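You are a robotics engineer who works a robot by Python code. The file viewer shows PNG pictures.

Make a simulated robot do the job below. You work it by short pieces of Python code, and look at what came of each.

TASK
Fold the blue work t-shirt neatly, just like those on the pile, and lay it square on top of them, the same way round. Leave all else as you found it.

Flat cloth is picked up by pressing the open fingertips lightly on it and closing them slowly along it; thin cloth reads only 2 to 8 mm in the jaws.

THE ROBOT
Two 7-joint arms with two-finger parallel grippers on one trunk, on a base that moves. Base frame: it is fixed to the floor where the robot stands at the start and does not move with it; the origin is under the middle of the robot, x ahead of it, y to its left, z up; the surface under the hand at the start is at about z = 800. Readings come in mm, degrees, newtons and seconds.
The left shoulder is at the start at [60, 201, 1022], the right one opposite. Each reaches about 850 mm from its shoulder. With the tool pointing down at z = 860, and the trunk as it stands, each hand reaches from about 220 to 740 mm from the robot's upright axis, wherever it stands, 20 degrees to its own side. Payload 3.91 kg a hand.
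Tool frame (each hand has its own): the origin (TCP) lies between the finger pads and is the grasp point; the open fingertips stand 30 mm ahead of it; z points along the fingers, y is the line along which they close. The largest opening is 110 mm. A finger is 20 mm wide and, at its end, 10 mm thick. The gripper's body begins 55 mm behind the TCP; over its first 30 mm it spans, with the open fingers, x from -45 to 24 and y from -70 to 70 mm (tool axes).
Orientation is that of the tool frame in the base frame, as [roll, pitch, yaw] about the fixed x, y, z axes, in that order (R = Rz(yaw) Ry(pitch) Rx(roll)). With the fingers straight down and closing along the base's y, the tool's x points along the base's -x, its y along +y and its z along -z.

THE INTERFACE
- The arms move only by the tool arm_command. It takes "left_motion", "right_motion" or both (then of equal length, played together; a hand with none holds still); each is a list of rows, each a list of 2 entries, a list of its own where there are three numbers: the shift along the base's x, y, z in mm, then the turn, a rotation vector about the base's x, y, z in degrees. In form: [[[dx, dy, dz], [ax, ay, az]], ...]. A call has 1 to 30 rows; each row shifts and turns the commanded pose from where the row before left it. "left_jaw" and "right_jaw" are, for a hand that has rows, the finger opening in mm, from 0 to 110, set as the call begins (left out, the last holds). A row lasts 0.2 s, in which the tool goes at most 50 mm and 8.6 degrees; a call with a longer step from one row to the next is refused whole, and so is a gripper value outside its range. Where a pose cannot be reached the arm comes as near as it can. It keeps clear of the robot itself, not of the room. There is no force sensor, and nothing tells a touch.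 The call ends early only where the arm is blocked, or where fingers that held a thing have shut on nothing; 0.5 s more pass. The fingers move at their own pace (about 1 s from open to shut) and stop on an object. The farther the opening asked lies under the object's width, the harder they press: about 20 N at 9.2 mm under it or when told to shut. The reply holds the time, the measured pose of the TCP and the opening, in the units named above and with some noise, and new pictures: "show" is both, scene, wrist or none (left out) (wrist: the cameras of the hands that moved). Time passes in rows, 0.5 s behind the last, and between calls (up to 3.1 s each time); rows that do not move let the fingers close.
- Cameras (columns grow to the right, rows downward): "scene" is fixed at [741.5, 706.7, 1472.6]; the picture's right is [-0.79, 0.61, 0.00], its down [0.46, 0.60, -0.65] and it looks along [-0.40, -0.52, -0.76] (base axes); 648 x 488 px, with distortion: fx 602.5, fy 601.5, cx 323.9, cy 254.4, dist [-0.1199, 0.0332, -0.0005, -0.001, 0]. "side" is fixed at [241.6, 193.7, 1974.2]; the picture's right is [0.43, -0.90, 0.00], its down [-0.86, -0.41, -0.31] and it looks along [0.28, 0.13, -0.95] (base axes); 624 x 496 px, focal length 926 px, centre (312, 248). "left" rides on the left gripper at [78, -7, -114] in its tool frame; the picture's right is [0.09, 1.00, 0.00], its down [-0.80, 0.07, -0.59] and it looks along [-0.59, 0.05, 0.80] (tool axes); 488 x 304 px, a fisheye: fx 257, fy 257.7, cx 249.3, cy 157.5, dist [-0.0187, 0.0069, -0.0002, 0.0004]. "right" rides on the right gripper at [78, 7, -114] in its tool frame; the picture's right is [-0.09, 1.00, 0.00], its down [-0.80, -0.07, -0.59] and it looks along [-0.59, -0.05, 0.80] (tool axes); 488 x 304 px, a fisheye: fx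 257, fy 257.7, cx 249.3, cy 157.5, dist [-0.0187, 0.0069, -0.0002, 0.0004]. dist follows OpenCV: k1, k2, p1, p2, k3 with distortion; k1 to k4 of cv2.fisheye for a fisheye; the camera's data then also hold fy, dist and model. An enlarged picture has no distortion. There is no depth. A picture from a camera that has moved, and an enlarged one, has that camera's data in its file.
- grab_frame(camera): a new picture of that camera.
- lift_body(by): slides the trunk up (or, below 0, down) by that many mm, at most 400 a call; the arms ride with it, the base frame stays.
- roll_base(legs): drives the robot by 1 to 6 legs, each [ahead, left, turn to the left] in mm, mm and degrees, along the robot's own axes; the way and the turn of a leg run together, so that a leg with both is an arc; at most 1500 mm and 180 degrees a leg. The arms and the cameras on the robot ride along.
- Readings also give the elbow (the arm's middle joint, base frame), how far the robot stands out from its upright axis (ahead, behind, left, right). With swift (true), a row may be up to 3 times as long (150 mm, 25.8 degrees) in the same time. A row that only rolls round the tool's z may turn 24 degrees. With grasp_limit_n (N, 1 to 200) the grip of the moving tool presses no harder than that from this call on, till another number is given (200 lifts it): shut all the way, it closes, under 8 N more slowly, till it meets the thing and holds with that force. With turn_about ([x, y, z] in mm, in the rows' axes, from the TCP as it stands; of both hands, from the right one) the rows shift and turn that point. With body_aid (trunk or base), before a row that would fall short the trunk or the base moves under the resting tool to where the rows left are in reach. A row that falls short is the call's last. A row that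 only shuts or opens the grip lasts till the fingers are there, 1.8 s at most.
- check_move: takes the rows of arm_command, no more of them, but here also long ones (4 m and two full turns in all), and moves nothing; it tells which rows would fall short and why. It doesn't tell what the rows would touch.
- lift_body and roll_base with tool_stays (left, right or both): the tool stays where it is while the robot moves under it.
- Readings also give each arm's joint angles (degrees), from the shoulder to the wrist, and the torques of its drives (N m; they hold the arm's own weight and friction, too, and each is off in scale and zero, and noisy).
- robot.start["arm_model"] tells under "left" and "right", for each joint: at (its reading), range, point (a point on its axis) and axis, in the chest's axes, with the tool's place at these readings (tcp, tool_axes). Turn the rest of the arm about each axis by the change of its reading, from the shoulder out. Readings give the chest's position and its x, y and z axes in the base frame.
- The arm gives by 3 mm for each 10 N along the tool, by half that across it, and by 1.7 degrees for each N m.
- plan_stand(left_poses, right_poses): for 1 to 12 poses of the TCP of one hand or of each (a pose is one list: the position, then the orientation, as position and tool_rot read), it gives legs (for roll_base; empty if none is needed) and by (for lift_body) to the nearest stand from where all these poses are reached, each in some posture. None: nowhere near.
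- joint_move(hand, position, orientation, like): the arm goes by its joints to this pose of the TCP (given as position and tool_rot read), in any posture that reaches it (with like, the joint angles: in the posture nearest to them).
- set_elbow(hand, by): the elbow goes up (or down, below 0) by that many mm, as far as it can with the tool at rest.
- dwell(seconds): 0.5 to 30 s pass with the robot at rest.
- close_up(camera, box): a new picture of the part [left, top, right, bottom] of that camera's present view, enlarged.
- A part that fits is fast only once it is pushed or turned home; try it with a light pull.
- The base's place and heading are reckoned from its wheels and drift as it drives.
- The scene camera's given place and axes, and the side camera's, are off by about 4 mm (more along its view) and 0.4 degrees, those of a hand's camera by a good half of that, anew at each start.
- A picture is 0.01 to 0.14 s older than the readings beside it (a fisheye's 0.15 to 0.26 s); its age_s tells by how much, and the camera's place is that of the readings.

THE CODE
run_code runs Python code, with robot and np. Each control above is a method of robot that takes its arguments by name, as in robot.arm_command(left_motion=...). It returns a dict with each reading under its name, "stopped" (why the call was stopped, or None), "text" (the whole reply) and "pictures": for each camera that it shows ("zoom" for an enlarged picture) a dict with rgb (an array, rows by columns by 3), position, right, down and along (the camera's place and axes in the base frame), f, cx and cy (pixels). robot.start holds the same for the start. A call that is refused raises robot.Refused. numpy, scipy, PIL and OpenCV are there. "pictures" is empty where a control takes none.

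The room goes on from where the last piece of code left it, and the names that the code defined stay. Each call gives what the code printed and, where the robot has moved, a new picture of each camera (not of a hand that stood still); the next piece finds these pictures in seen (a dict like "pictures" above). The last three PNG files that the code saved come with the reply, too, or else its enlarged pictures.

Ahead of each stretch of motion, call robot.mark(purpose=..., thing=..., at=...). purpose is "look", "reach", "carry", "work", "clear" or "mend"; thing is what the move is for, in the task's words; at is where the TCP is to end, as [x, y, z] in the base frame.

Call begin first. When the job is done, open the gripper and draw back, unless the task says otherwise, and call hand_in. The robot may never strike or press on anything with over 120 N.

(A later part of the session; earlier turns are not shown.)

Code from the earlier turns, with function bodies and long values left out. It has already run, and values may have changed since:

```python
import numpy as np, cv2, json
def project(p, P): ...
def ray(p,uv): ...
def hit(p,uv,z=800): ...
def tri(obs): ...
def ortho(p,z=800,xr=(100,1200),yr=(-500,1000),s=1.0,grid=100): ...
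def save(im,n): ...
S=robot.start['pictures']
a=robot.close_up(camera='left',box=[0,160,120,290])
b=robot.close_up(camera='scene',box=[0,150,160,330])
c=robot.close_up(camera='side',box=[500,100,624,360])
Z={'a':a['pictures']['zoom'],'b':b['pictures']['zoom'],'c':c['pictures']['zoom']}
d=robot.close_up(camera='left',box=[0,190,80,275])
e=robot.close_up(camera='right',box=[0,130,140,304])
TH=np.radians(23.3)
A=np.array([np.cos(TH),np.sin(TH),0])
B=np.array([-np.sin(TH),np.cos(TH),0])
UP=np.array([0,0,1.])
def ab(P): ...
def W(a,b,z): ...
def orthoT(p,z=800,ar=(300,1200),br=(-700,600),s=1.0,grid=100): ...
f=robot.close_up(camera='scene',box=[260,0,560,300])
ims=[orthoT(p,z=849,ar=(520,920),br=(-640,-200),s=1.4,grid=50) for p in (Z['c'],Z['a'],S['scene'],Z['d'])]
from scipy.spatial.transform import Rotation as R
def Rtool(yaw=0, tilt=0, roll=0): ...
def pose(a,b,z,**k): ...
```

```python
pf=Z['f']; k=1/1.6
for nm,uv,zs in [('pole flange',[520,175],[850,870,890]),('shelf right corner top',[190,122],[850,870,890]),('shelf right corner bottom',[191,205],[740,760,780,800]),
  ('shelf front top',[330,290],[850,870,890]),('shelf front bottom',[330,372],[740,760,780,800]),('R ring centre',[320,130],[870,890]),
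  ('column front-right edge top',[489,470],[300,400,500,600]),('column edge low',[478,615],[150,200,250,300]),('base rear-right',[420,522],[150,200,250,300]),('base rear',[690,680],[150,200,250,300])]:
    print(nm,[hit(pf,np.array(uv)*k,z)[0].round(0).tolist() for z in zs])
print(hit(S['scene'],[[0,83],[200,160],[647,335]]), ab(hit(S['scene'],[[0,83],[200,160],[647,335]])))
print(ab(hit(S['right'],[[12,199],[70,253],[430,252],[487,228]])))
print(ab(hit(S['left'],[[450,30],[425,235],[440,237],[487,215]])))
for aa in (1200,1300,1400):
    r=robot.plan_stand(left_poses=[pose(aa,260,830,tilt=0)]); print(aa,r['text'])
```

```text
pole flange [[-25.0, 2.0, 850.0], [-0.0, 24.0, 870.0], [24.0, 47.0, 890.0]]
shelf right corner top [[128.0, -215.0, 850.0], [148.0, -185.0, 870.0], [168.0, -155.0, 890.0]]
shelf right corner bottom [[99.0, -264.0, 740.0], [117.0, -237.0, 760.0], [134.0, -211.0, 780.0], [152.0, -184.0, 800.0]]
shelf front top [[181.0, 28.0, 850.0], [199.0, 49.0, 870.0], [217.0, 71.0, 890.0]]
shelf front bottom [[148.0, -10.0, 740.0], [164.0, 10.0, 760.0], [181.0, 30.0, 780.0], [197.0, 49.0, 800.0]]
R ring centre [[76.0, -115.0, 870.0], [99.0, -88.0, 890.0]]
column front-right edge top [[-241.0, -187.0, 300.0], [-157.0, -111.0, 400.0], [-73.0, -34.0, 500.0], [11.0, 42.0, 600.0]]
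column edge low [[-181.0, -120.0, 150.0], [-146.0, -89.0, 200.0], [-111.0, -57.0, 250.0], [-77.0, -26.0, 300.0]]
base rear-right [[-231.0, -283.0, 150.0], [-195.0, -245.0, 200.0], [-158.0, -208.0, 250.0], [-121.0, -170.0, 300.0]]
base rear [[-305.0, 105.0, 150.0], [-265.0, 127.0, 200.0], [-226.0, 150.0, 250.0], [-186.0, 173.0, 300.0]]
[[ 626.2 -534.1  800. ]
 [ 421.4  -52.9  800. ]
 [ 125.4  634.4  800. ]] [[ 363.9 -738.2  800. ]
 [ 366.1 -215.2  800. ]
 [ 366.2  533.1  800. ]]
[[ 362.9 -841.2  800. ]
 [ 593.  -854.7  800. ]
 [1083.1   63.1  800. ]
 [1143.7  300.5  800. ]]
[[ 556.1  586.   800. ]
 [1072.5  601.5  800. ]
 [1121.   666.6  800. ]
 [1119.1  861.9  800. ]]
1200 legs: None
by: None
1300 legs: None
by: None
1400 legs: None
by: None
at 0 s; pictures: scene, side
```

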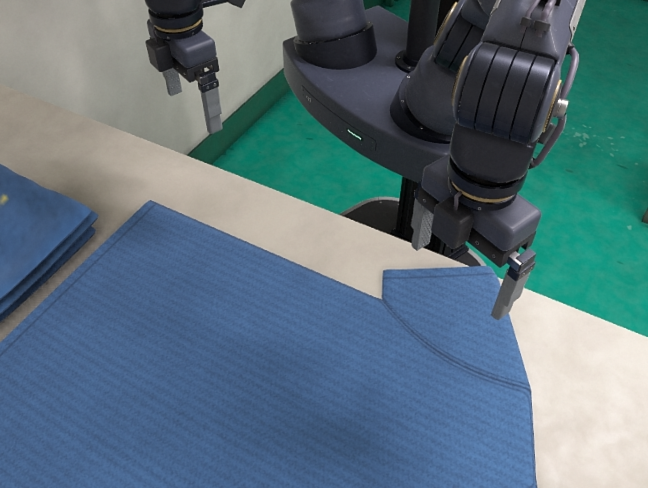

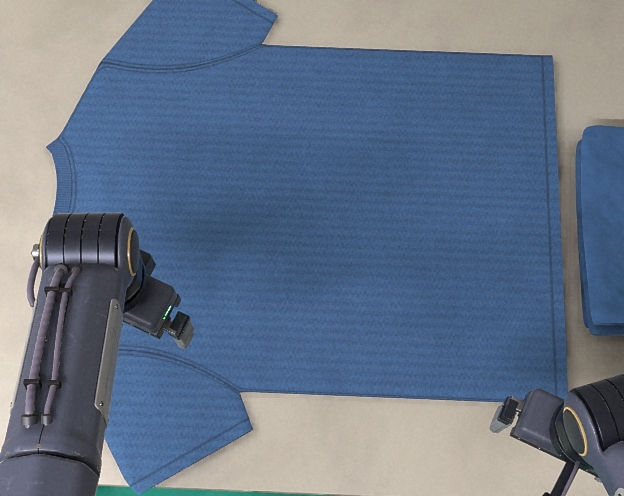

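```python
from scipy.spatial.transform import Slerp
last=dict(robot.start)
def cur(h): return np.array(last[h+'_position'],float), R.from_euler('xyz',last[h+'_tool_rot'],degrees=True)
def tip2tcp(a,b,z,**k):
    r=Rtool(**k); return W(a,b,z)-30*r.as_matrix()[:,2], r
def rows_from(start,poses):
    rows=[];p,r=start
    for q,s in poses:
        rows.append([[float(x) for x in (q-p)],[float(x) for x in np.degrees((s*r.inv()).as_rotvec())]]); p,r=q,s
    return rows
def virt(po,stand,dz=0):
    # pose as it would be seen from the present stand if the robot stood at stand=(a,b,heading off table frame)
    x,y,h=last['robot x, y, heading']
    Rv=R.from_euler('z',h-(23.3+stand[2]),degrees=True)
    p,r=po
    return Rv.apply(p-W(stand[0],stand[1],0))+np.array([x,y,-dz]), Rv*r
def chk(h,poses,stand=None,dz=0):
    if stand is not None: poses=[virt(p,stand,dz) for p in poses]
    r=robot.check_move(**{h+'_motion':rows_from(cur(h),poses)})
    return r['text']
for sa in (100,140):
  for t1,t2 in ((0,0),(10,-10),(15,-20)):
    L=[tip2tcp(395,282,860,tilt=t1),tip2tcp(395,282,800,tilt=t1),tip2tcp(595,282,980),tip2tcp(785,282,810,tilt=t2)]
    Rr=[tip2tcp(503,-195,860,tilt=t1),tip2tcp(503,-195,800,tilt=t1),tip2tcp(595,-180,885),tip2tcp(680,-180,810,tilt=t2)]
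    print(sa,t1,t2,'L',chk('left',L,(sa,40,0)),'| R',chk('right',Rr,(sa,40,0)))
```

```text
100 0 0 L every row is in reach | R every row is in reach
100 10 -10 L left hand would fall short: row 4 (row 4: joint 4 at its end (1 is at the shoulder); short by 21.0 mm and 1.0 degrees; no clear posture reaches the last pose from here; it does with the base 100.0 mm ahead and 0.0 to the left; it does with the tool turned by [21.0, -21.0, -4.0] degrees about the base axes; with body_aid the robot looks for a place from which the rows are in reach) | R every row is in reach
100 15 -20 L left hand would fall short: row 4 (row 4: joint 4 at its end (1 is at the shoulder); short by 59.0 mm and 4.0 degrees; no clear posture reaches the last pose from here; it does with the base 200.0 mm ahead and 0.0 to the left; it does with the tool turned by [0.0, -30.0, 0.0] degrees about the base axes; with body_aid the robot looks for a place from which the rows are in reach) | R every row is in reach
140 0 0 L every row is in reach | R every row is in reach
140 10 -10 L every row is in reach | R every row is in reach
140 15 -20 L left hand would fall short: row 2, 4 (row 2: joint 4 at its end (1 is at the shoulder); short by 57.0 mm and 0.0 degrees; no clear posture reaches the last pose from here; it does with the base 100.0 mm ahead and 0.0 to the left; it does with the tool turned by [20.0, -21.0, -7.0] degrees about the base axes; with body_aid the robot looks for a place from which the rows are in reach) | R every row is in reach
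at 0 s; pictures: scene, side
```

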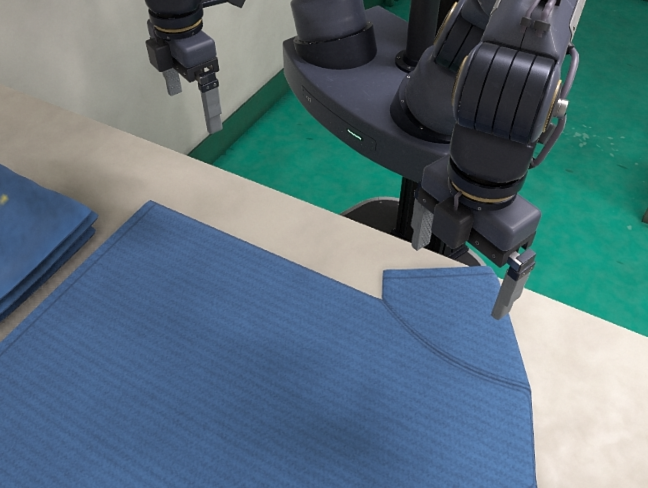

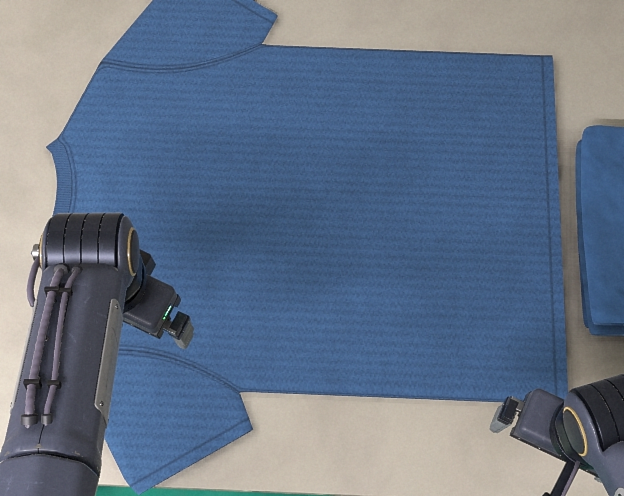

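```python
def upd(r):
    global last
    last={**last,**{k:v for k,v in r.items() if k not in('pictures',)}}
    return r
def leg_to(a,b,hd=23.3):
    x,y,h=last['robot x, y, heading']; d=W(a,b,0)[:2]-[x,y]; th=np.radians(hd-h); m=np.radians(h)+th/2
    v=np.array([[np.cos(m),np.sin(m)],[-np.sin(m),np.cos(m)]])@d/np.sinc(th/2/np.pi)
    return [float(v[0]),float(v[1]),float(hd-h)]
robot.mark(purpose='reach',thing='near sleeve and hem corner of the blue t-shirt',at=[float(x) for x in W(395,282,830)])
r=upd(robot.roll_base(legs=[leg_to(140,40)])); print(r['text'])
```

```text
time_s: 2.0
left_position: [265.1, 674.5, 1000.2]
left_tool_rot: [-179.9, -0.1, -156.3]
left_opening: 109.9
left_joint angles: [28.6, 11.2, -3.1, 90.9, -17.6, 68.1, -26.4]
left_joint torques: [-3.9, -12.83, 3.11, -4.12, 0.1, 0.27, -0.08]
left_elbow: [78.0, 451.0, 1323.0]
right_position: [513.6, 273.7, 983.3]
right_tool_rot: [-179.9, -0.1, -156.4]
right_opening: 109.9
right_joint angles: [-34.4, 37.6, -1.5, 88.1, -17.3, 66.6, 41.7]
right_joint torques: [-4.15, -12.81, 2.52, -5.07, -0.04, -0.08, -0.17]
right_elbow: [393.0, 12.0, 1314.0]
trunk travel left (down, up): [-466.0, 124.0]
robot x, y, heading: [109.5, 88.1, 23.4]
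stands out: [500.0, 290.0, 540.0, 300.0]
chest position: [109.2, 90.1, 1022.1]
chest axes: [[0.9161, 0.4009, -0.0019], [-0.4009, 0.9161, -0.0012], [0.0012, 0.0019, 1.0]]
at 2 s; pictures: scene, right, left, side
```

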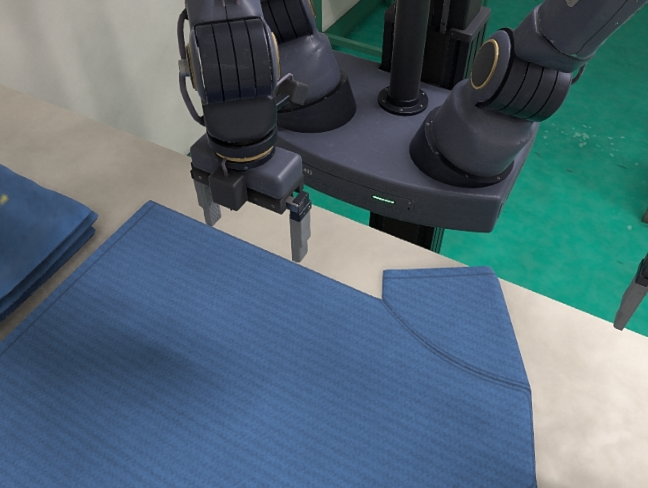

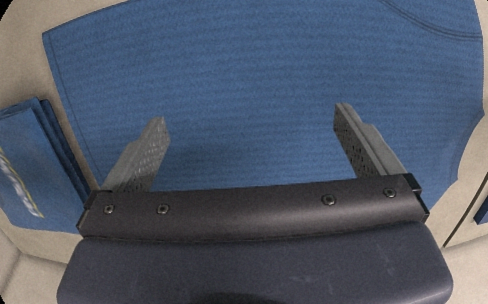

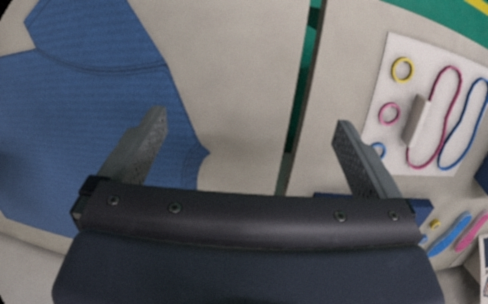

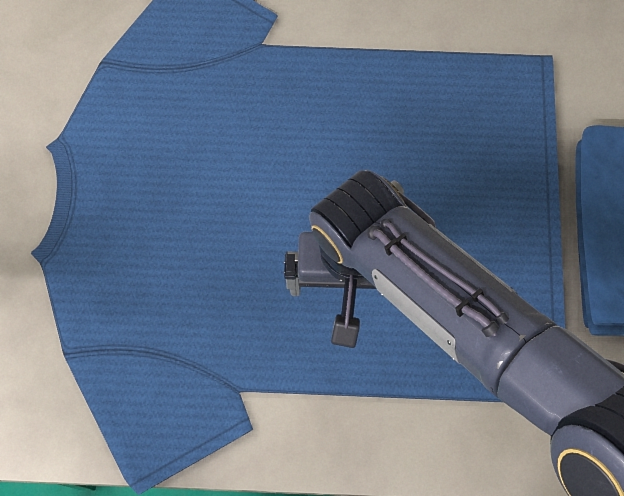

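```python
S1=dict(seen)
g=robot.close_up(camera='right',box=[0,85,100,245]); Z['g']=g['pictures']['zoom']
save(np.hstack([cv2.resize(Z['g']['rgb'],(616,616)),orthoT(Z['g'],z=849,ar=(520,960),br=(-640,-200),s=1.4,grid=50)]),'pile2')
save(np.hstack([orthoT(S1['right'],z=802,ar=(340,1140),br=(-300,550),s=.9),orthoT(S1['left'],z=802,ar=(340,1140),br=(100,600),s=.9)]),'hands')
print(ab(hit(S1['right'],[[42,33.5]],802)),ab(hit(S1['left'],[[24,24],[37,47],[210,153],[167,63]],802)))
print(ab(hit(S1['side'],[[31,253],[46,147],[64,353],[139,494],[253,429],[240,391.5],[552.5,55.5],[262,44.5],[277,16]],802)))
# robot shelf and column
print(ab(hit(S1['scene'],[[498,200],[405,100]],850)), [ab(hit(S1['scene'],[[491,231]],z)) for z in (750,770,790)])
```

```text
[[ 483.1 -232.4  802. ]] [[445.6 162.9 802. ]
 [487.2 187.2 802. ]
 [661.1 469.2 802. ]
 [525.  410.1 802. ]]
[[ 658.6  471.5  802. ]
 [ 812.5  471.8  802. ]
 [ 526.1  410.8  802. ]
 [ 355.3  297.   802. ]
 [ 439.9  162.2  802. ]
 [ 486.1  181.6  802. ]
 [ 984.9 -233.1  802. ]
 [ 985.3  183.   802. ]
 [1033.1  164.   802. ]]
[[268.8 272.7 850. ]
 [101.6  47.1 850. ]] [array([[235.1, 272.2, 750. ]]), array([[255.2, 274.5, 770. ]]), array([[275.3, 276.8, 790. ]])]
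at 2 s; pictures: pile2.png, hands.png
```

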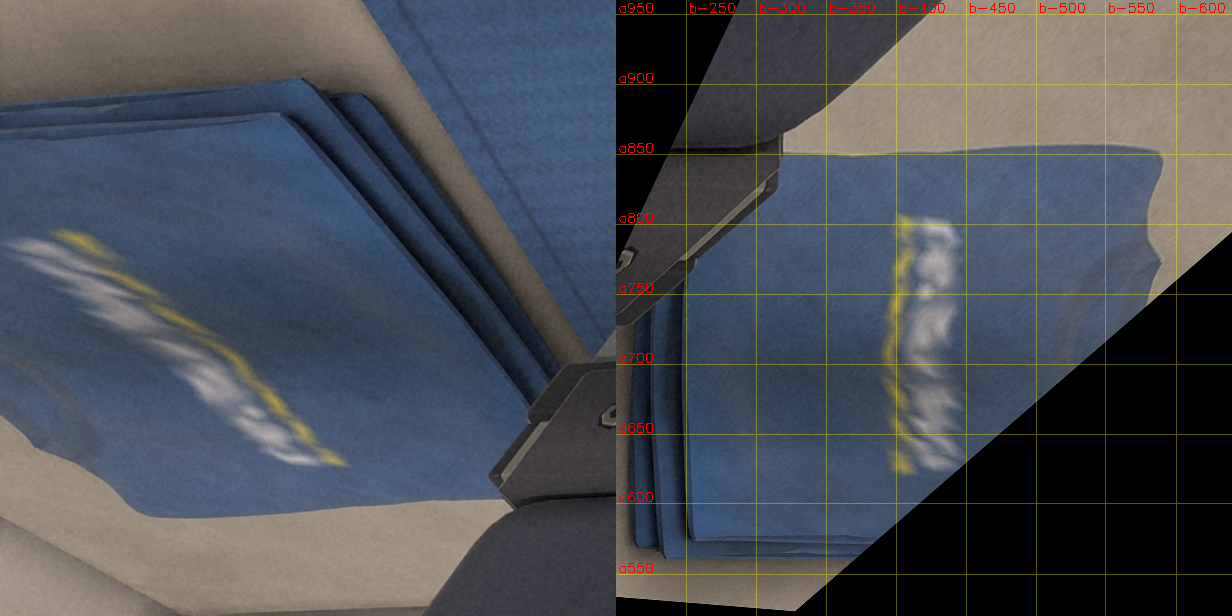

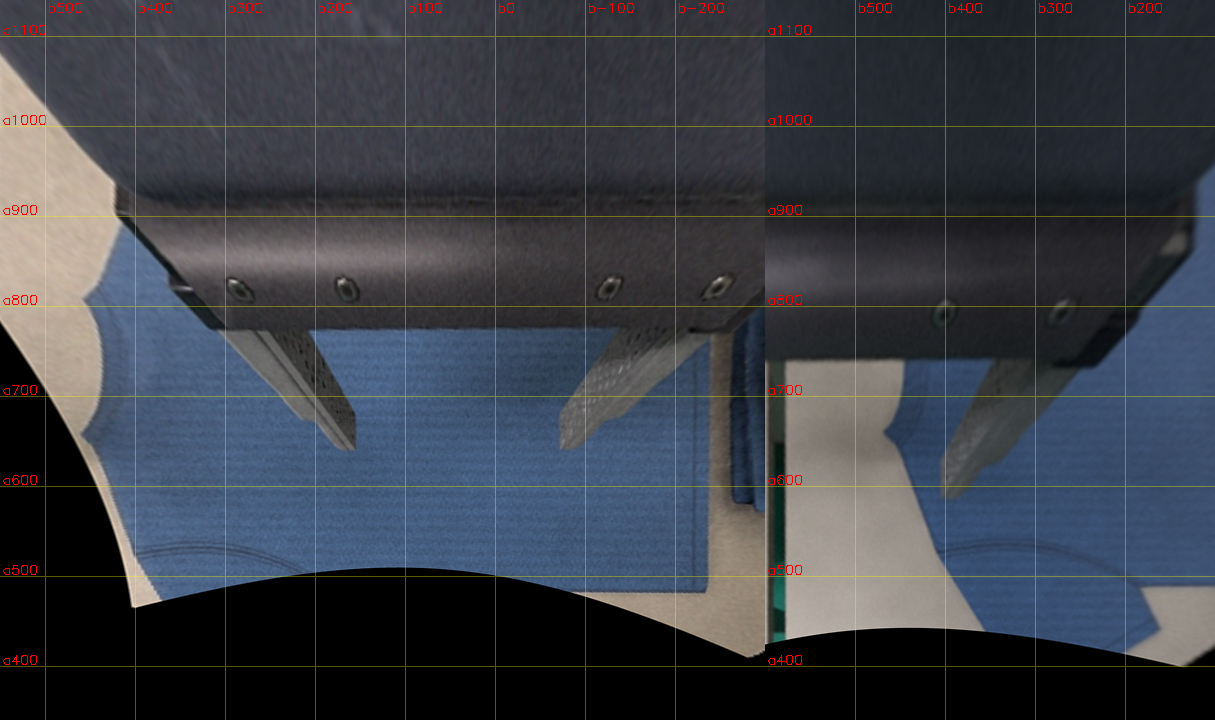

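```python
from scipy.interpolate import PchipInterpolator
CMD={h:cur(h) for h in ('left','right')}
def resample(start,wps,n,ease=True):
    pts=[start]+list(wps); P=np.array([p for p,_ in pts]); Rs=R.concatenate([r for _,r in pts])
    d=np.linalg.norm(np.diff(P,axis=0),axis=1); an=np.array([np.degrees((Rs[i+1]*Rs[i].inv()).magnitude()) for i in range(len(d))])
    s=np.r_[0,np.cumsum(np.maximum(np.maximum(d,an*50/8.6),1e-3))]
    t=np.arange(1,n+1)/n
    if ease: t=0.6*t+0.4*(3*t*t-2*t**3)
    t=np.clip(t*s[-1],0,s[-1]); f=PchipInterpolator(s,P); sl=Slerp(s,Rs)
    return [(f(x),sl(x)) for x in t]
def okrows(rows): return all(np.linalg.norm(a)<=49.5 and np.linalg.norm(b)<=8.5 for a,b in rows)
def send(paths,jaws={},**kw):
    args={h+'_motion':rows_from(CMD[h],p) for h,p in paths.items()}
    args.update({h+'_jaw':float(j) for h,j in jaws.items()})
    r=upd(robot.arm_command(**args,**kw))
    for h,p in paths.items():
        CMD[h]=p[-1] if r['stopped'] is None else cur(h)
    if r['stopped']: print('STOPPED',r['stopped'],'\n',r['text'])
    rep(); return r
def go(wps,jaws={},n=None,**kw):
    for m in range(n or 1,31):
        paths={h:resample(CMD[h],w,m) for h,w in wps.items()}
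        if all(okrows(rows_from(CMD[h],p)) for h,p in paths.items()): break
    else: raise Exception('too long')
    return send(paths,jaws,**kw)
def tip(h):
    p,r=cur(h); return ab(p+30*r.as_matrix()[:,2])
def rep():
    for h in ('left','right'):
        p,r=cur(h)
        print(h,'tip',tip(h),'err',ab(p-CMD[h][0]),'rot err %.1f'%np.degrees((r*CMD[h][1].inv()).magnitude()),'open',last[h+'_opening'],'tq',last[h+'_joint torques'])
    print('t',last['time_s'],'chest z',last['chest position'][2])
T=tip2tcp
print(chk('left',[T(410,300,880),T(395,282,825)]),chk('right',[T(510,-170,880),T(503,-195,825)]))
robot.mark(purpose='reach',thing='near sleeve and hem corner of the blue t-shirt',at=[float(x) for x in W(395,282,830)])
r=go({'left':[T(410,305,885),T(395,282,825)],'right':[T(512,-170,885),T(503,-195,825)]},jaws={'left':44,'right':44})
```

```text
every row is in reach every row is in reach
left tip [394.7 281.  825.8] err [-0.4 -1.1  0.8] rot err 0.3 open 43.5 tq [-2.3, -6.84, 3.08, -2.1, 0.2, 0.26, -0.08]
right tip [ 501.8 -196.   825.4] err [-1.2 -1.1  0.4] rot err 0.1 open 44.1 tq [-3.94, -8.76, 1.85, -2.83, -0.17, -0.19, -0.26]
t 4.1 chest z 1022.2
at 4 s; pictures: scene, right, left, side
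```

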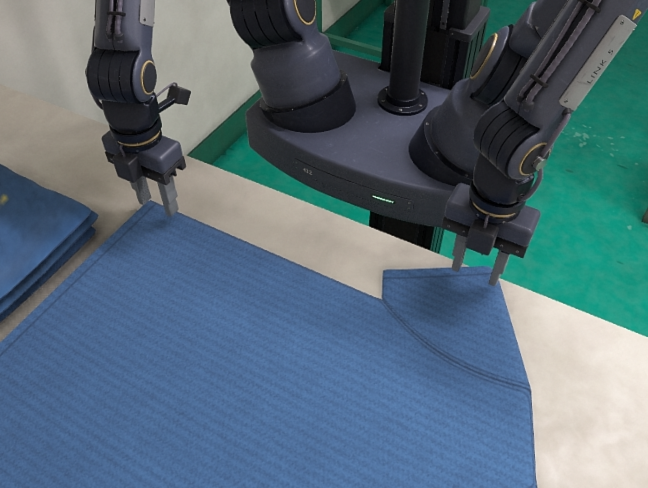

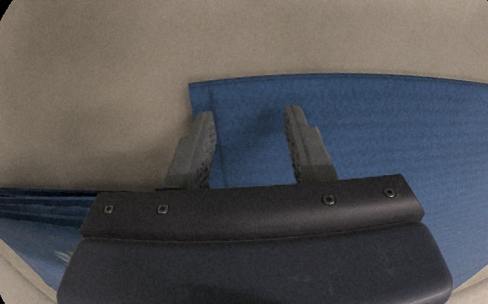

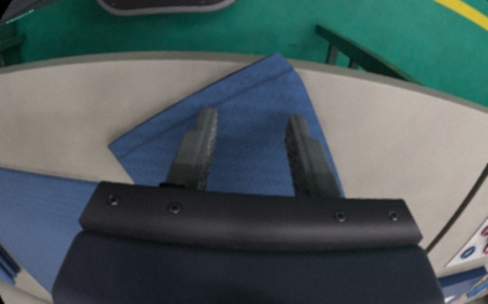

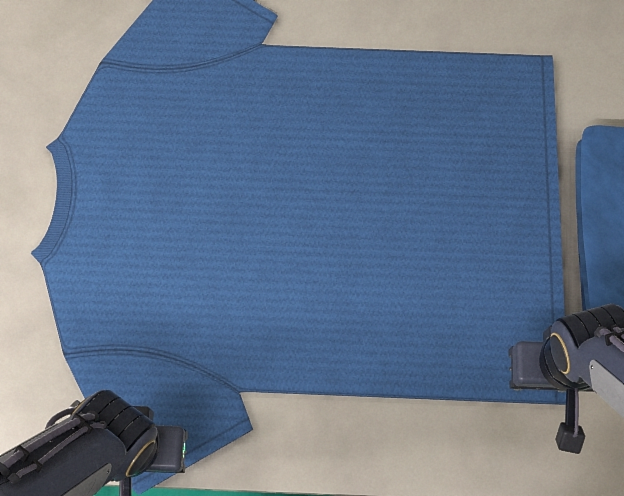

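```python
S2=dict(seen)
def footprint(im,ar,br,s,a,b,op,along='b'):
    for sg in (-1,1):
        if along=='b': c=[(a-10,b+sg*op/2),(a+10,b+sg*(op/2+10))]
        else: c=[(a+sg*op/2,b-10),(a+sg*(op/2+10),b+10)]
        pts=[(int((br[1]-q[1])*s),int((ar[1]-q[0])*s)) for q in c]
        cv2.rectangle(im,pts[0],pts[1],(255,60,60),1)
    return im
i1=footprint(orthoT(S2['left'],802,(330,480),(150,360),3,20),(330,480),(150,360),3,395,282,44)
i2=footprint(orthoT(S2['right'],802,(440,590),(-290,-80),3,20),(440,590),(-290,-80),3,503,-195,44)
save(np.hstack([i1,i2]),'fp')
save(np.hstack([cv2.resize(S2['left']['rgb'][20:200,80:340],None,fx=3,fy=3,interpolation=cv2.INTER_CUBIC),cv2.resize(S2['right']['rgb'][20:200,140:340],None,fx=3,fy=3,interpolation=cv2.INTER_CUBIC)]),'crop')
for nm,obs in {'hem':[(S['right'],[233,129.5]),(S1['right'],[42,33.5]),(S2['right'],[188.5,82])],
  'sl':[(S['left'],[132,25]),(S1['left'],[24,24]),(S2['left'],[108,146])]}.items():
    X,r=tri(obs); print(nm,ab(X),r)
```

```text
hem [ 482.5 -234.2  800.5] [array([-1.9, -1.4]), array([-0.2, -0.3]), array([2.8, 4.1])]
sl [442.9 159.8 799.1] [array([0.1, 1.8]), array([-0.2, -1.7]), array([1. , 0.5])]
at 4 s; pictures: fp.png, crop.png
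```

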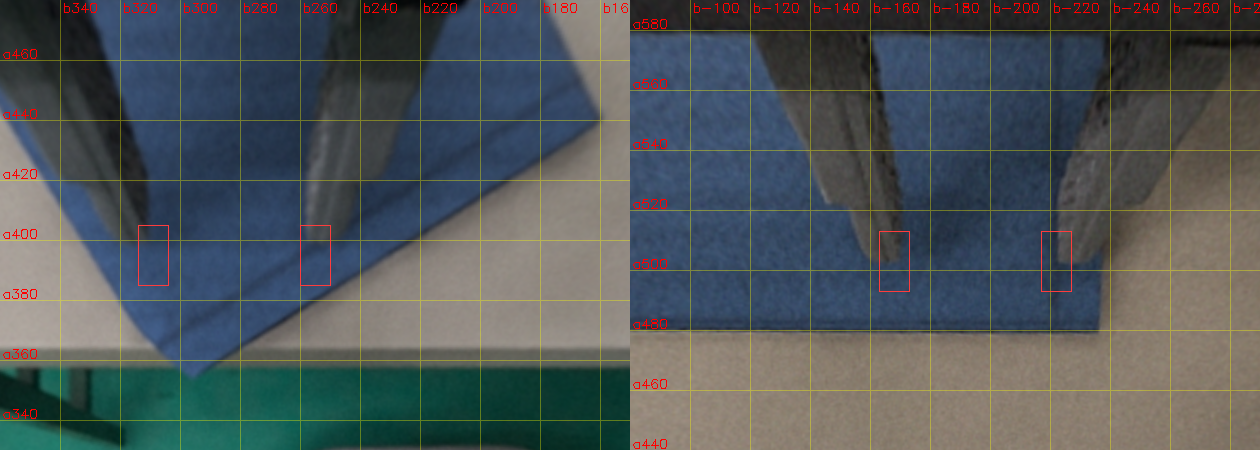

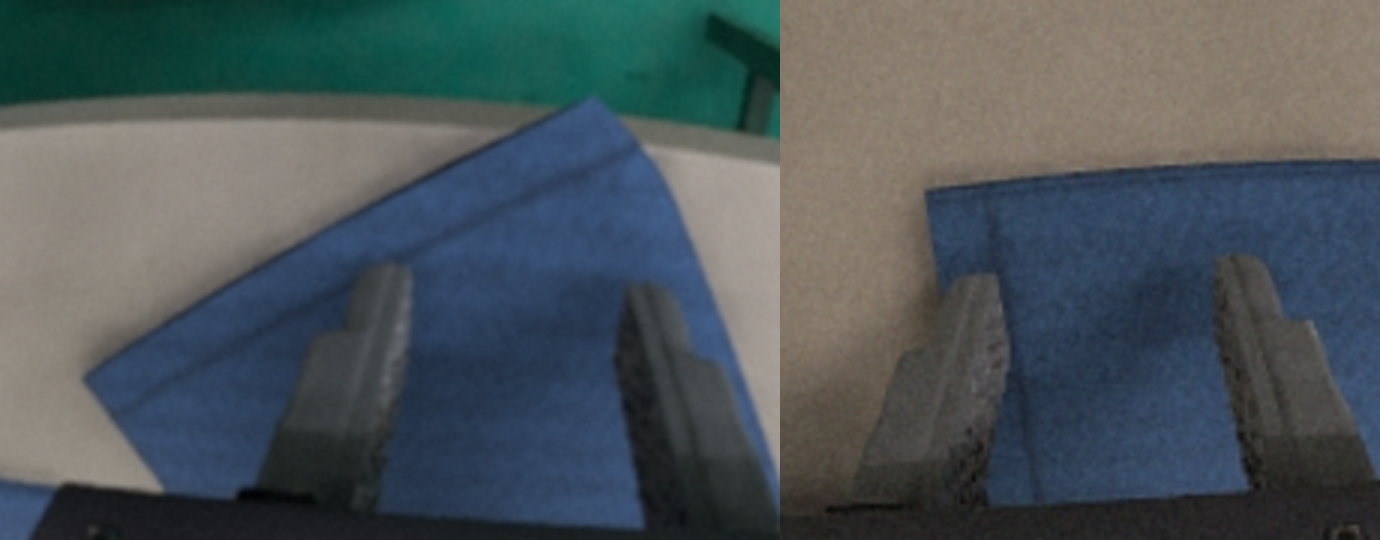

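```python
r=go({'left':[T(393,284,810),T(393,284,799.5)],'right':[T(498,-200,810),T(498,-200,799.5)]},n=4)
```

```text
left tip [392.5 282.3 802.5] err [-0.5 -1.7  3. ] rot err 0.2 open 43.2 tq [-1.6, -5.67, 2.5, -0.16, 0.41, -0.05, -0.17]
right tip [ 497.5 -201.5  802.3] err [-0.5 -1.5  2.8] rot err 0.2 open 44.1 tq [-3.65, -6.83, 1.73, -0.35, 0.02, -0.05, -0.15]
t 5.3 chest z 1022.7
at 5 s; pictures: scene, right, left, side
```

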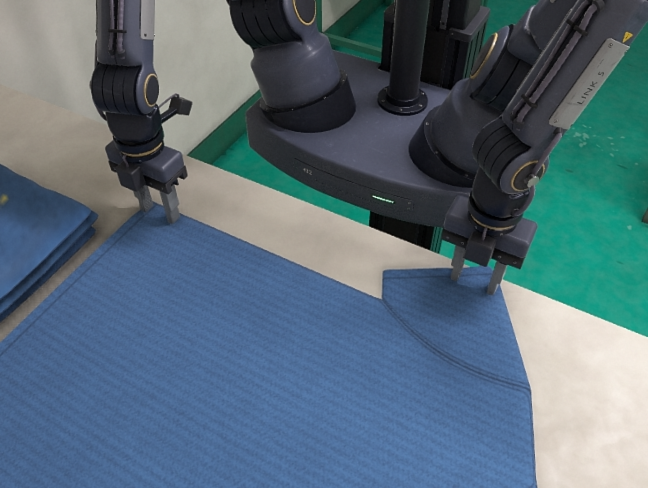

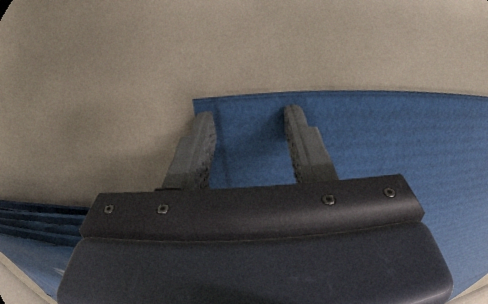

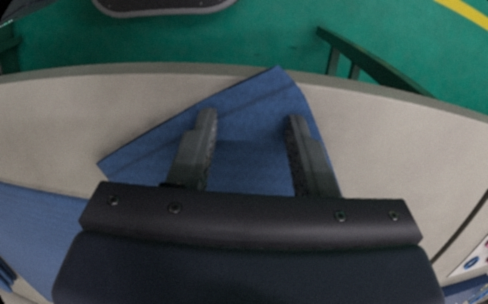

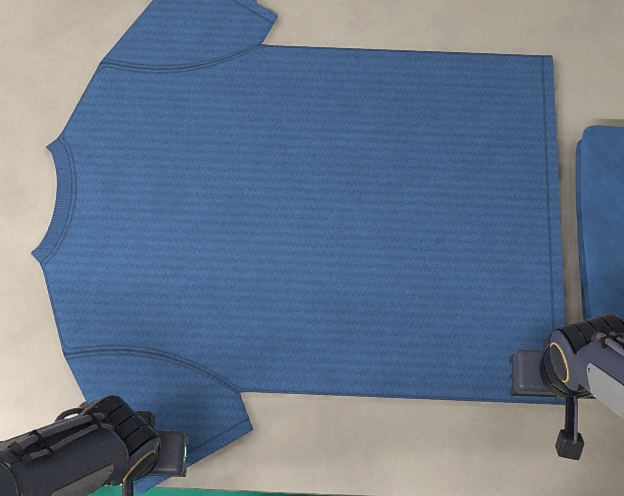

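```python
def lin(h,d,fr):
    p,r=CMD[h]; return [(p+W(*d)*f,r) for f in fr]
fr=[0.0,0.2,0.4,0.6,0.8,1,1,1]
r=send({'left':lin('left',(8,0,0),fr),'right':lin('right',(2,18,0),fr)},jaws={'left':0,'right':0},grasp_limit_n=7)
```

```text
left tip [399.6 282.2 802.6] err [-1.5 -1.8  3.1] rot err 0.3 open 4.1 tq [-2.46, -5.63, 1.93, -1.47, -0.09, -0.24, -0.07]
right tip [ 499.3 -184.   802.2] err [-0.8 -1.9  2.7] rot err 0.3 open 5.5 tq [-3.76, -7.24, 1.89, -0.8, 0.12, -0.29, -0.27]
t 10.3 chest z 1022.2
at 10 s; pictures: scene, right, left, side
```

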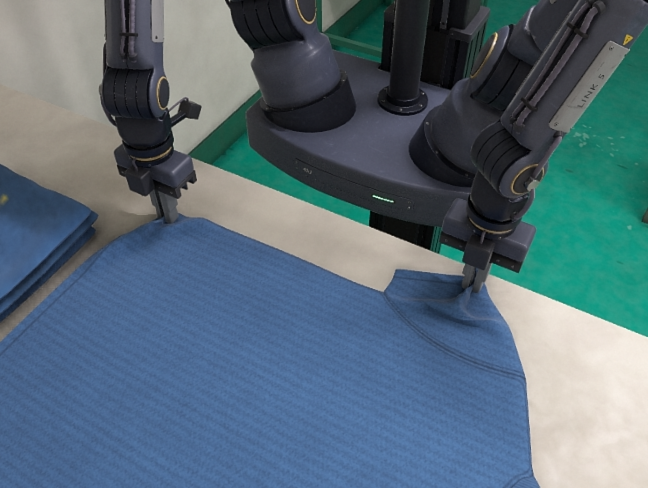

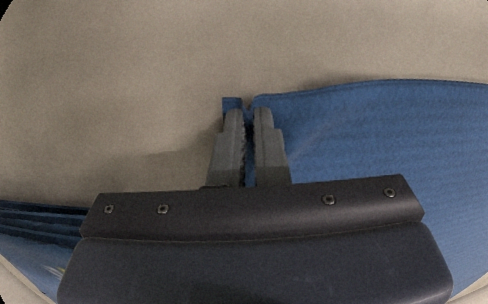

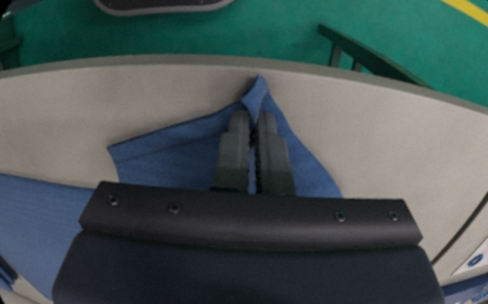

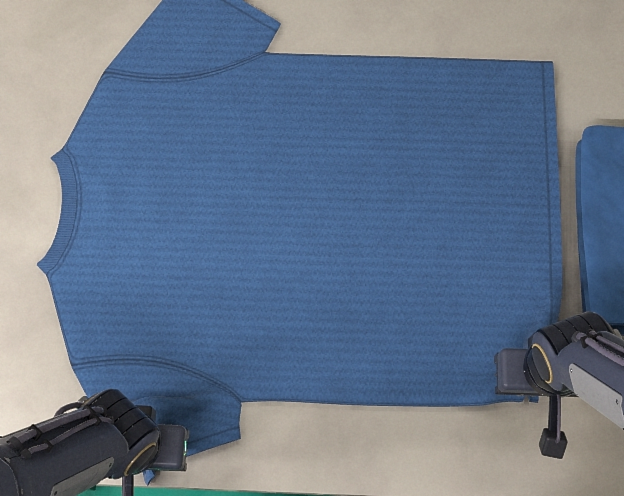

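```python
def side(z=802,ar=(340,1100),br=(-330,560),s=1.3,n='side',grid=50):
    p=robot.grab_frame(camera='side')['pictures']['side']; save(orthoT(p,z,ar,br,s,grid),n); return p
p=side()
print(ab(hit(p,[[37.5,264],[51,157],[553.5,61.5],[266,52],[280,24]],802)))
z=robot.close_up(camera='scene',box=[60,160,560,420])['pictures']['zoom']; save(cv2.resize(z['rgb'],None,fx=1.8,fy=1.8,interpolation=cv2.INTER_CUBIC),'z1')
```

```text
[[ 643.7  460.9  802. ]
 [ 797.9  462.9  802. ]
 [ 975.3 -234.1  802. ]
 [ 973.4  176.5  802. ]
 [1020.   158.9  802. ]]
at 10 s; pictures: side.png, z1.png
```

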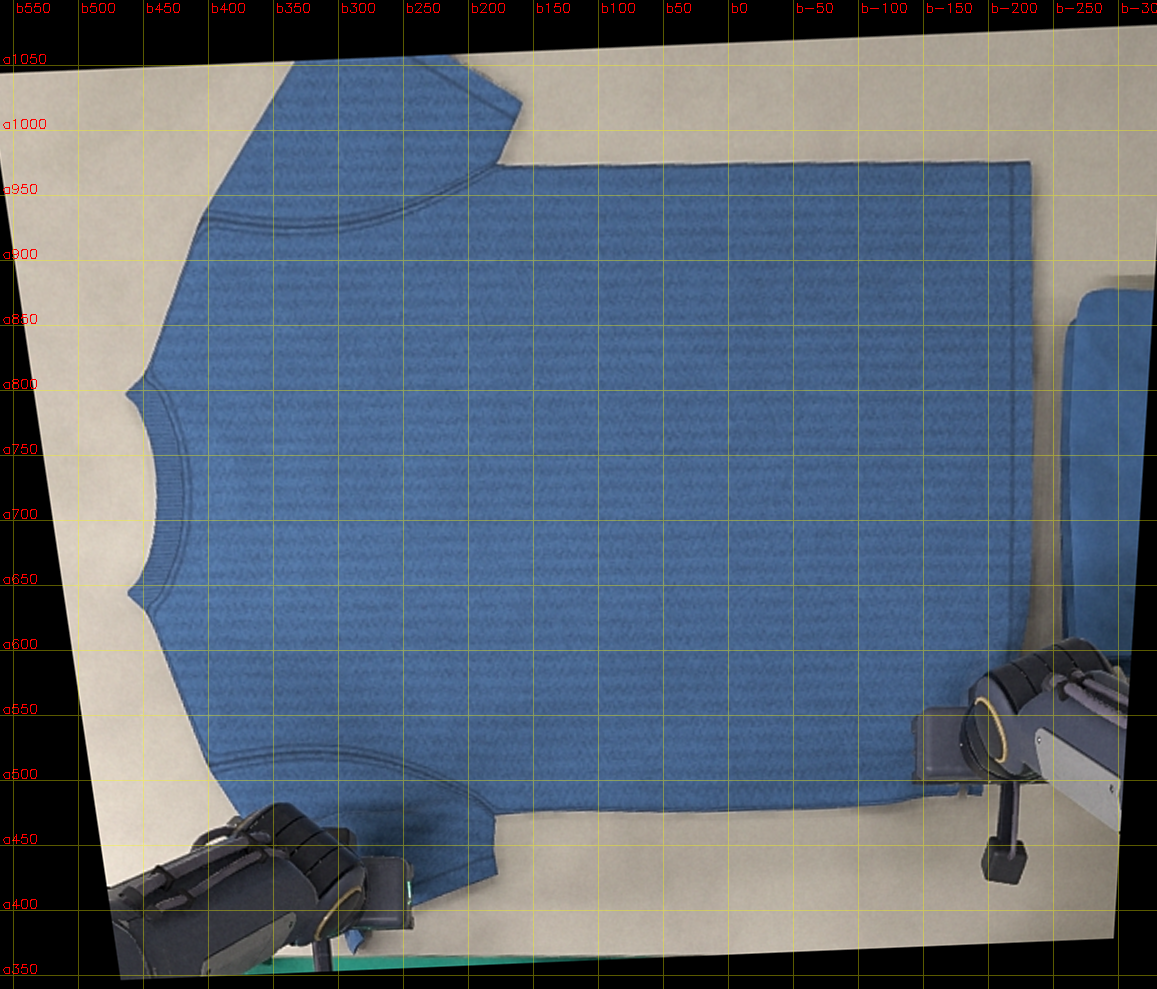

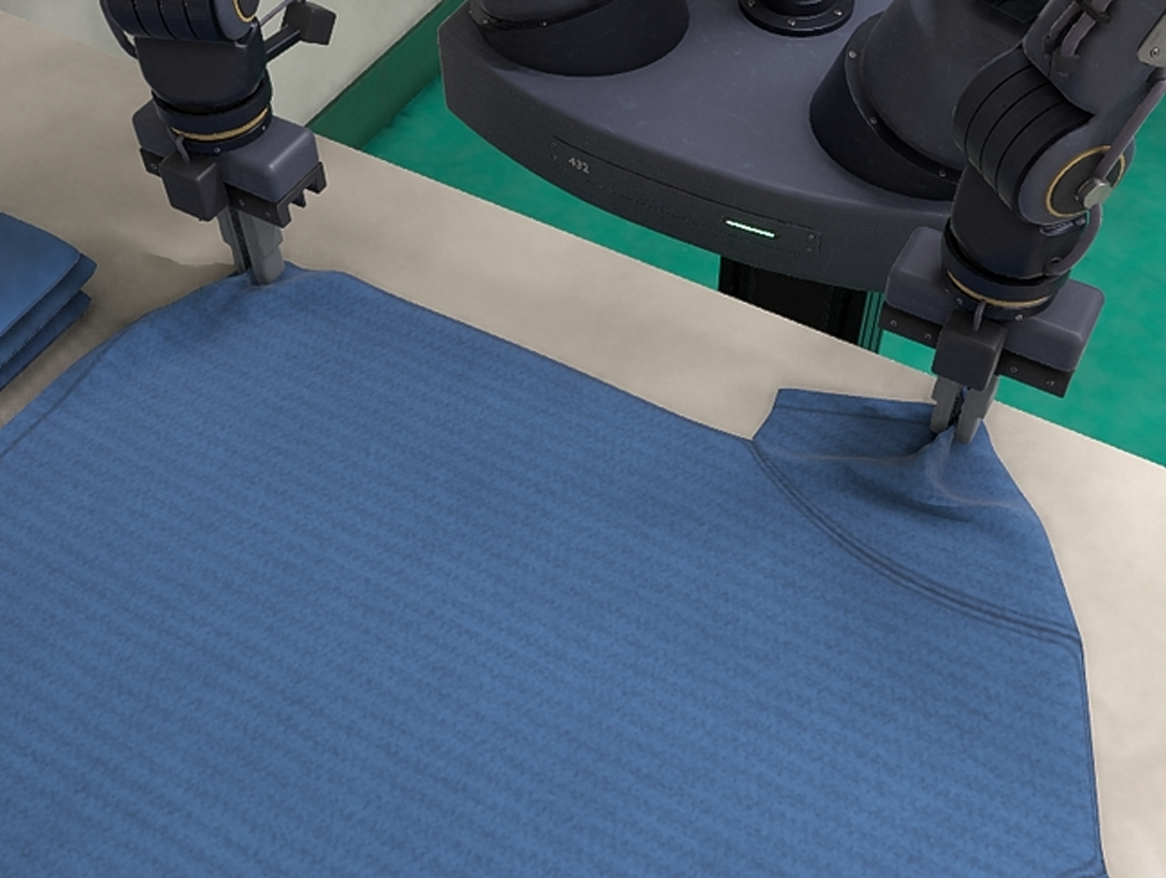

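```python
def arc(a0,a1,b0,b1,z0,z1,hgt,t0,t1,phis):
    out=[]
    for ph in np.radians(phis):
        u=(1-np.cos(ph))/2; w=ph/np.pi
        out.append(T(a0+(a1-a0)*u,b0+(b1-b0)*min(1,w*1.6),z0+(z1-z0)*w+hgt*np.sin(ph),tilt=t0+(t1-t0)*w))
    return out
ph=[3,9,17,27,38,50,62,74,86,98,110,122,133,143,151,157,160]
PL=arc(401,752,284,286,802,812,152,0,-12,ph); PR=arc(500,660,-182,-192,802,812,68,0,-30,ph)
print(robot.check_move(left_motion=rows_from(CMD['left'],PL),right_motion=rows_from(CMD['right'],PR))['text'])
robot.mark(purpose='work',thing='fold the near side and sleeve of the blue t-shirt inward',at=[float(x) for x in W(755,286,842)])
r=send({'left':PL,'right':PR},grasp_limit_n=20)
p=side()
z=robot.close_up(camera='scene',box=[60,160,560,488])['pictures']['zoom']; save(cv2.resize(z['rgb'],None,fx=1.8,fy=1.8,interpolation=cv2.INTER_CUBIC),'z1')
```

```text
every row is in reach
left tip [741.1 284.5 863.5] err [-0.4 -1.5  0.6] rot err 0.2 open 3.8 tq [-8.9, -21.62, 3.32, -3.9, 0.0, 0.3, -0.06]
right tip [ 653.3 -192.8  834.6] err [-1.9 -0.8  0.4] rot err 0.2 open 4.1 tq [-6.0, -18.53, 1.84, -4.89, -0.13, 0.5, -0.24]
t 14.9 chest z 1022.2
at 15 s; pictures: scene, right, left, side, side.png, z1.png
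```

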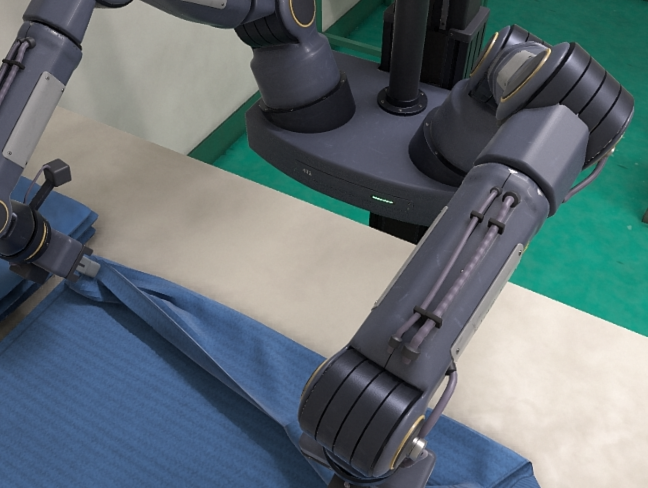

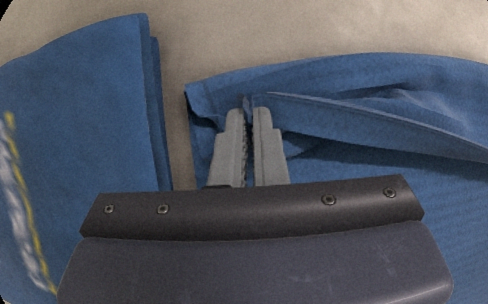

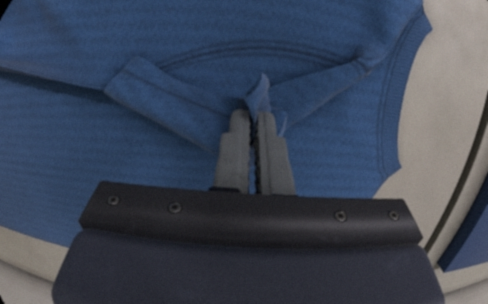

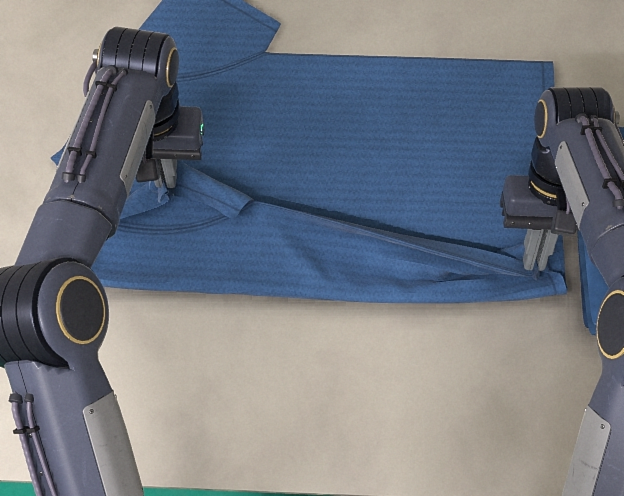

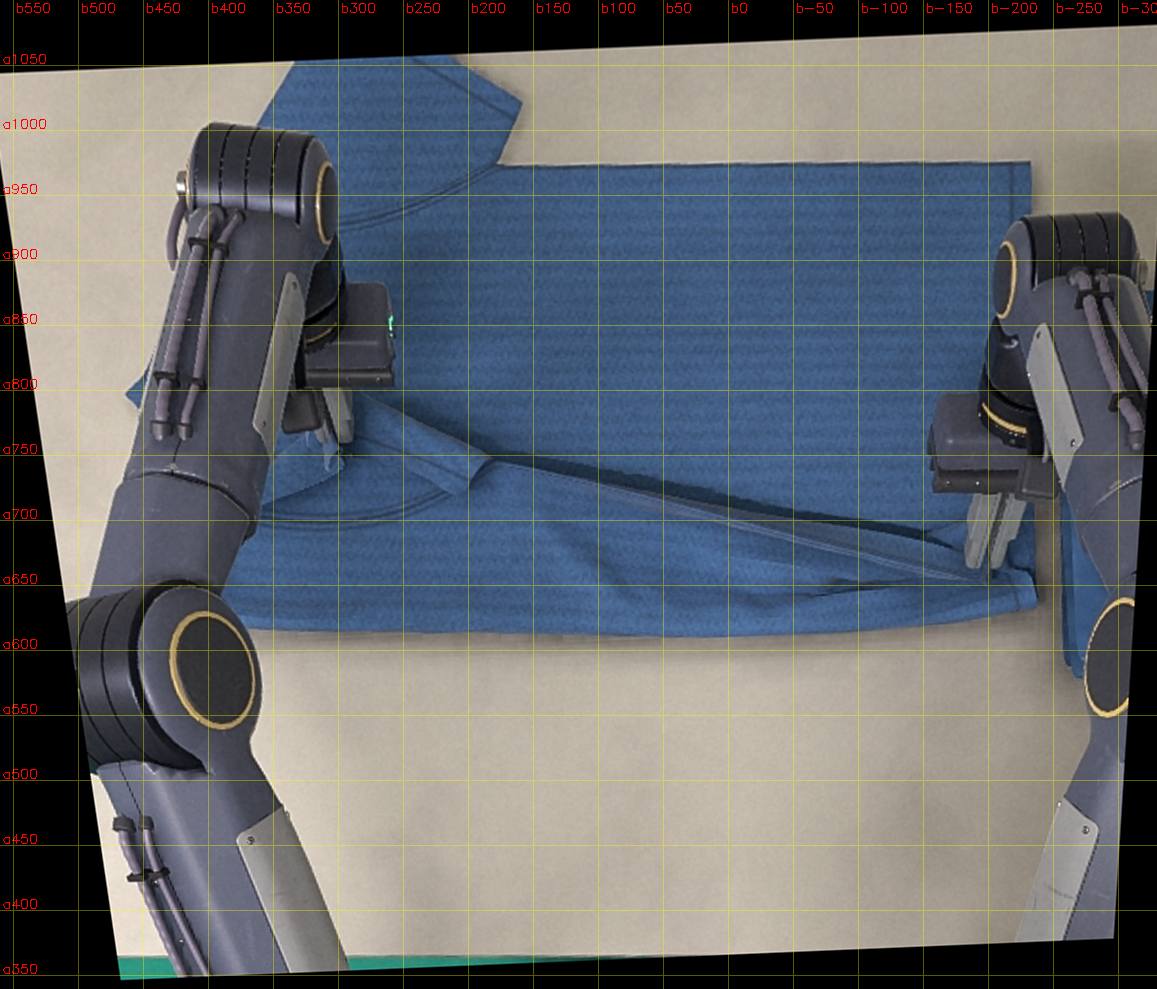

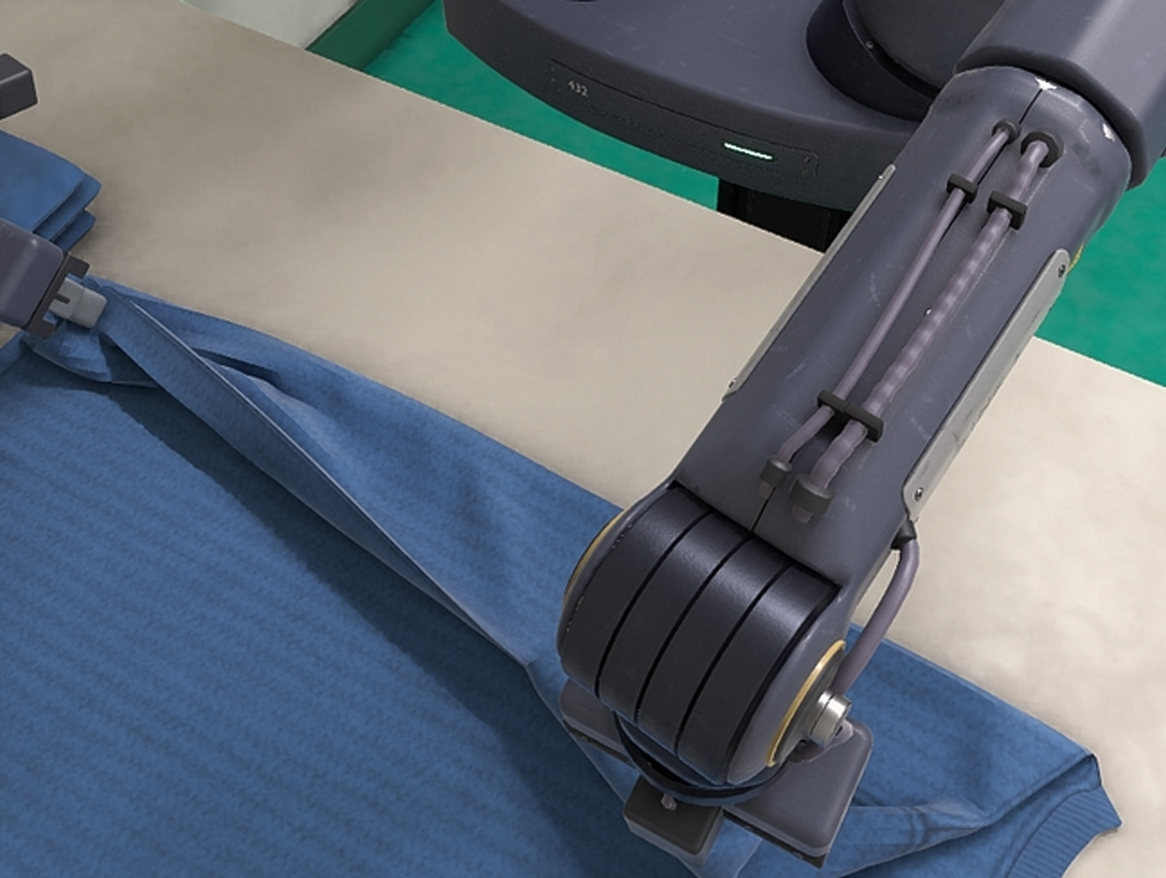

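```python
def zoom(cam,box,n=None,fx=1.6):
    z=robot.close_up(camera=cam,box=box)['pictures']['zoom']; im=cv2.resize(z['rgb'],None,fx=fx,fy=fx,interpolation=cv2.INTER_CUBIC)
    if n: save(im,n)
    return z
z1=zoom('scene',[20,220,220,370],'z1'); z2=zoom('right',[160,30,380,200],'z2'); z3=zoom('side',[420,180,600,320],'z3')
```

```text
at 15 s; pictures: z1.png, z2.png, z3.png
```

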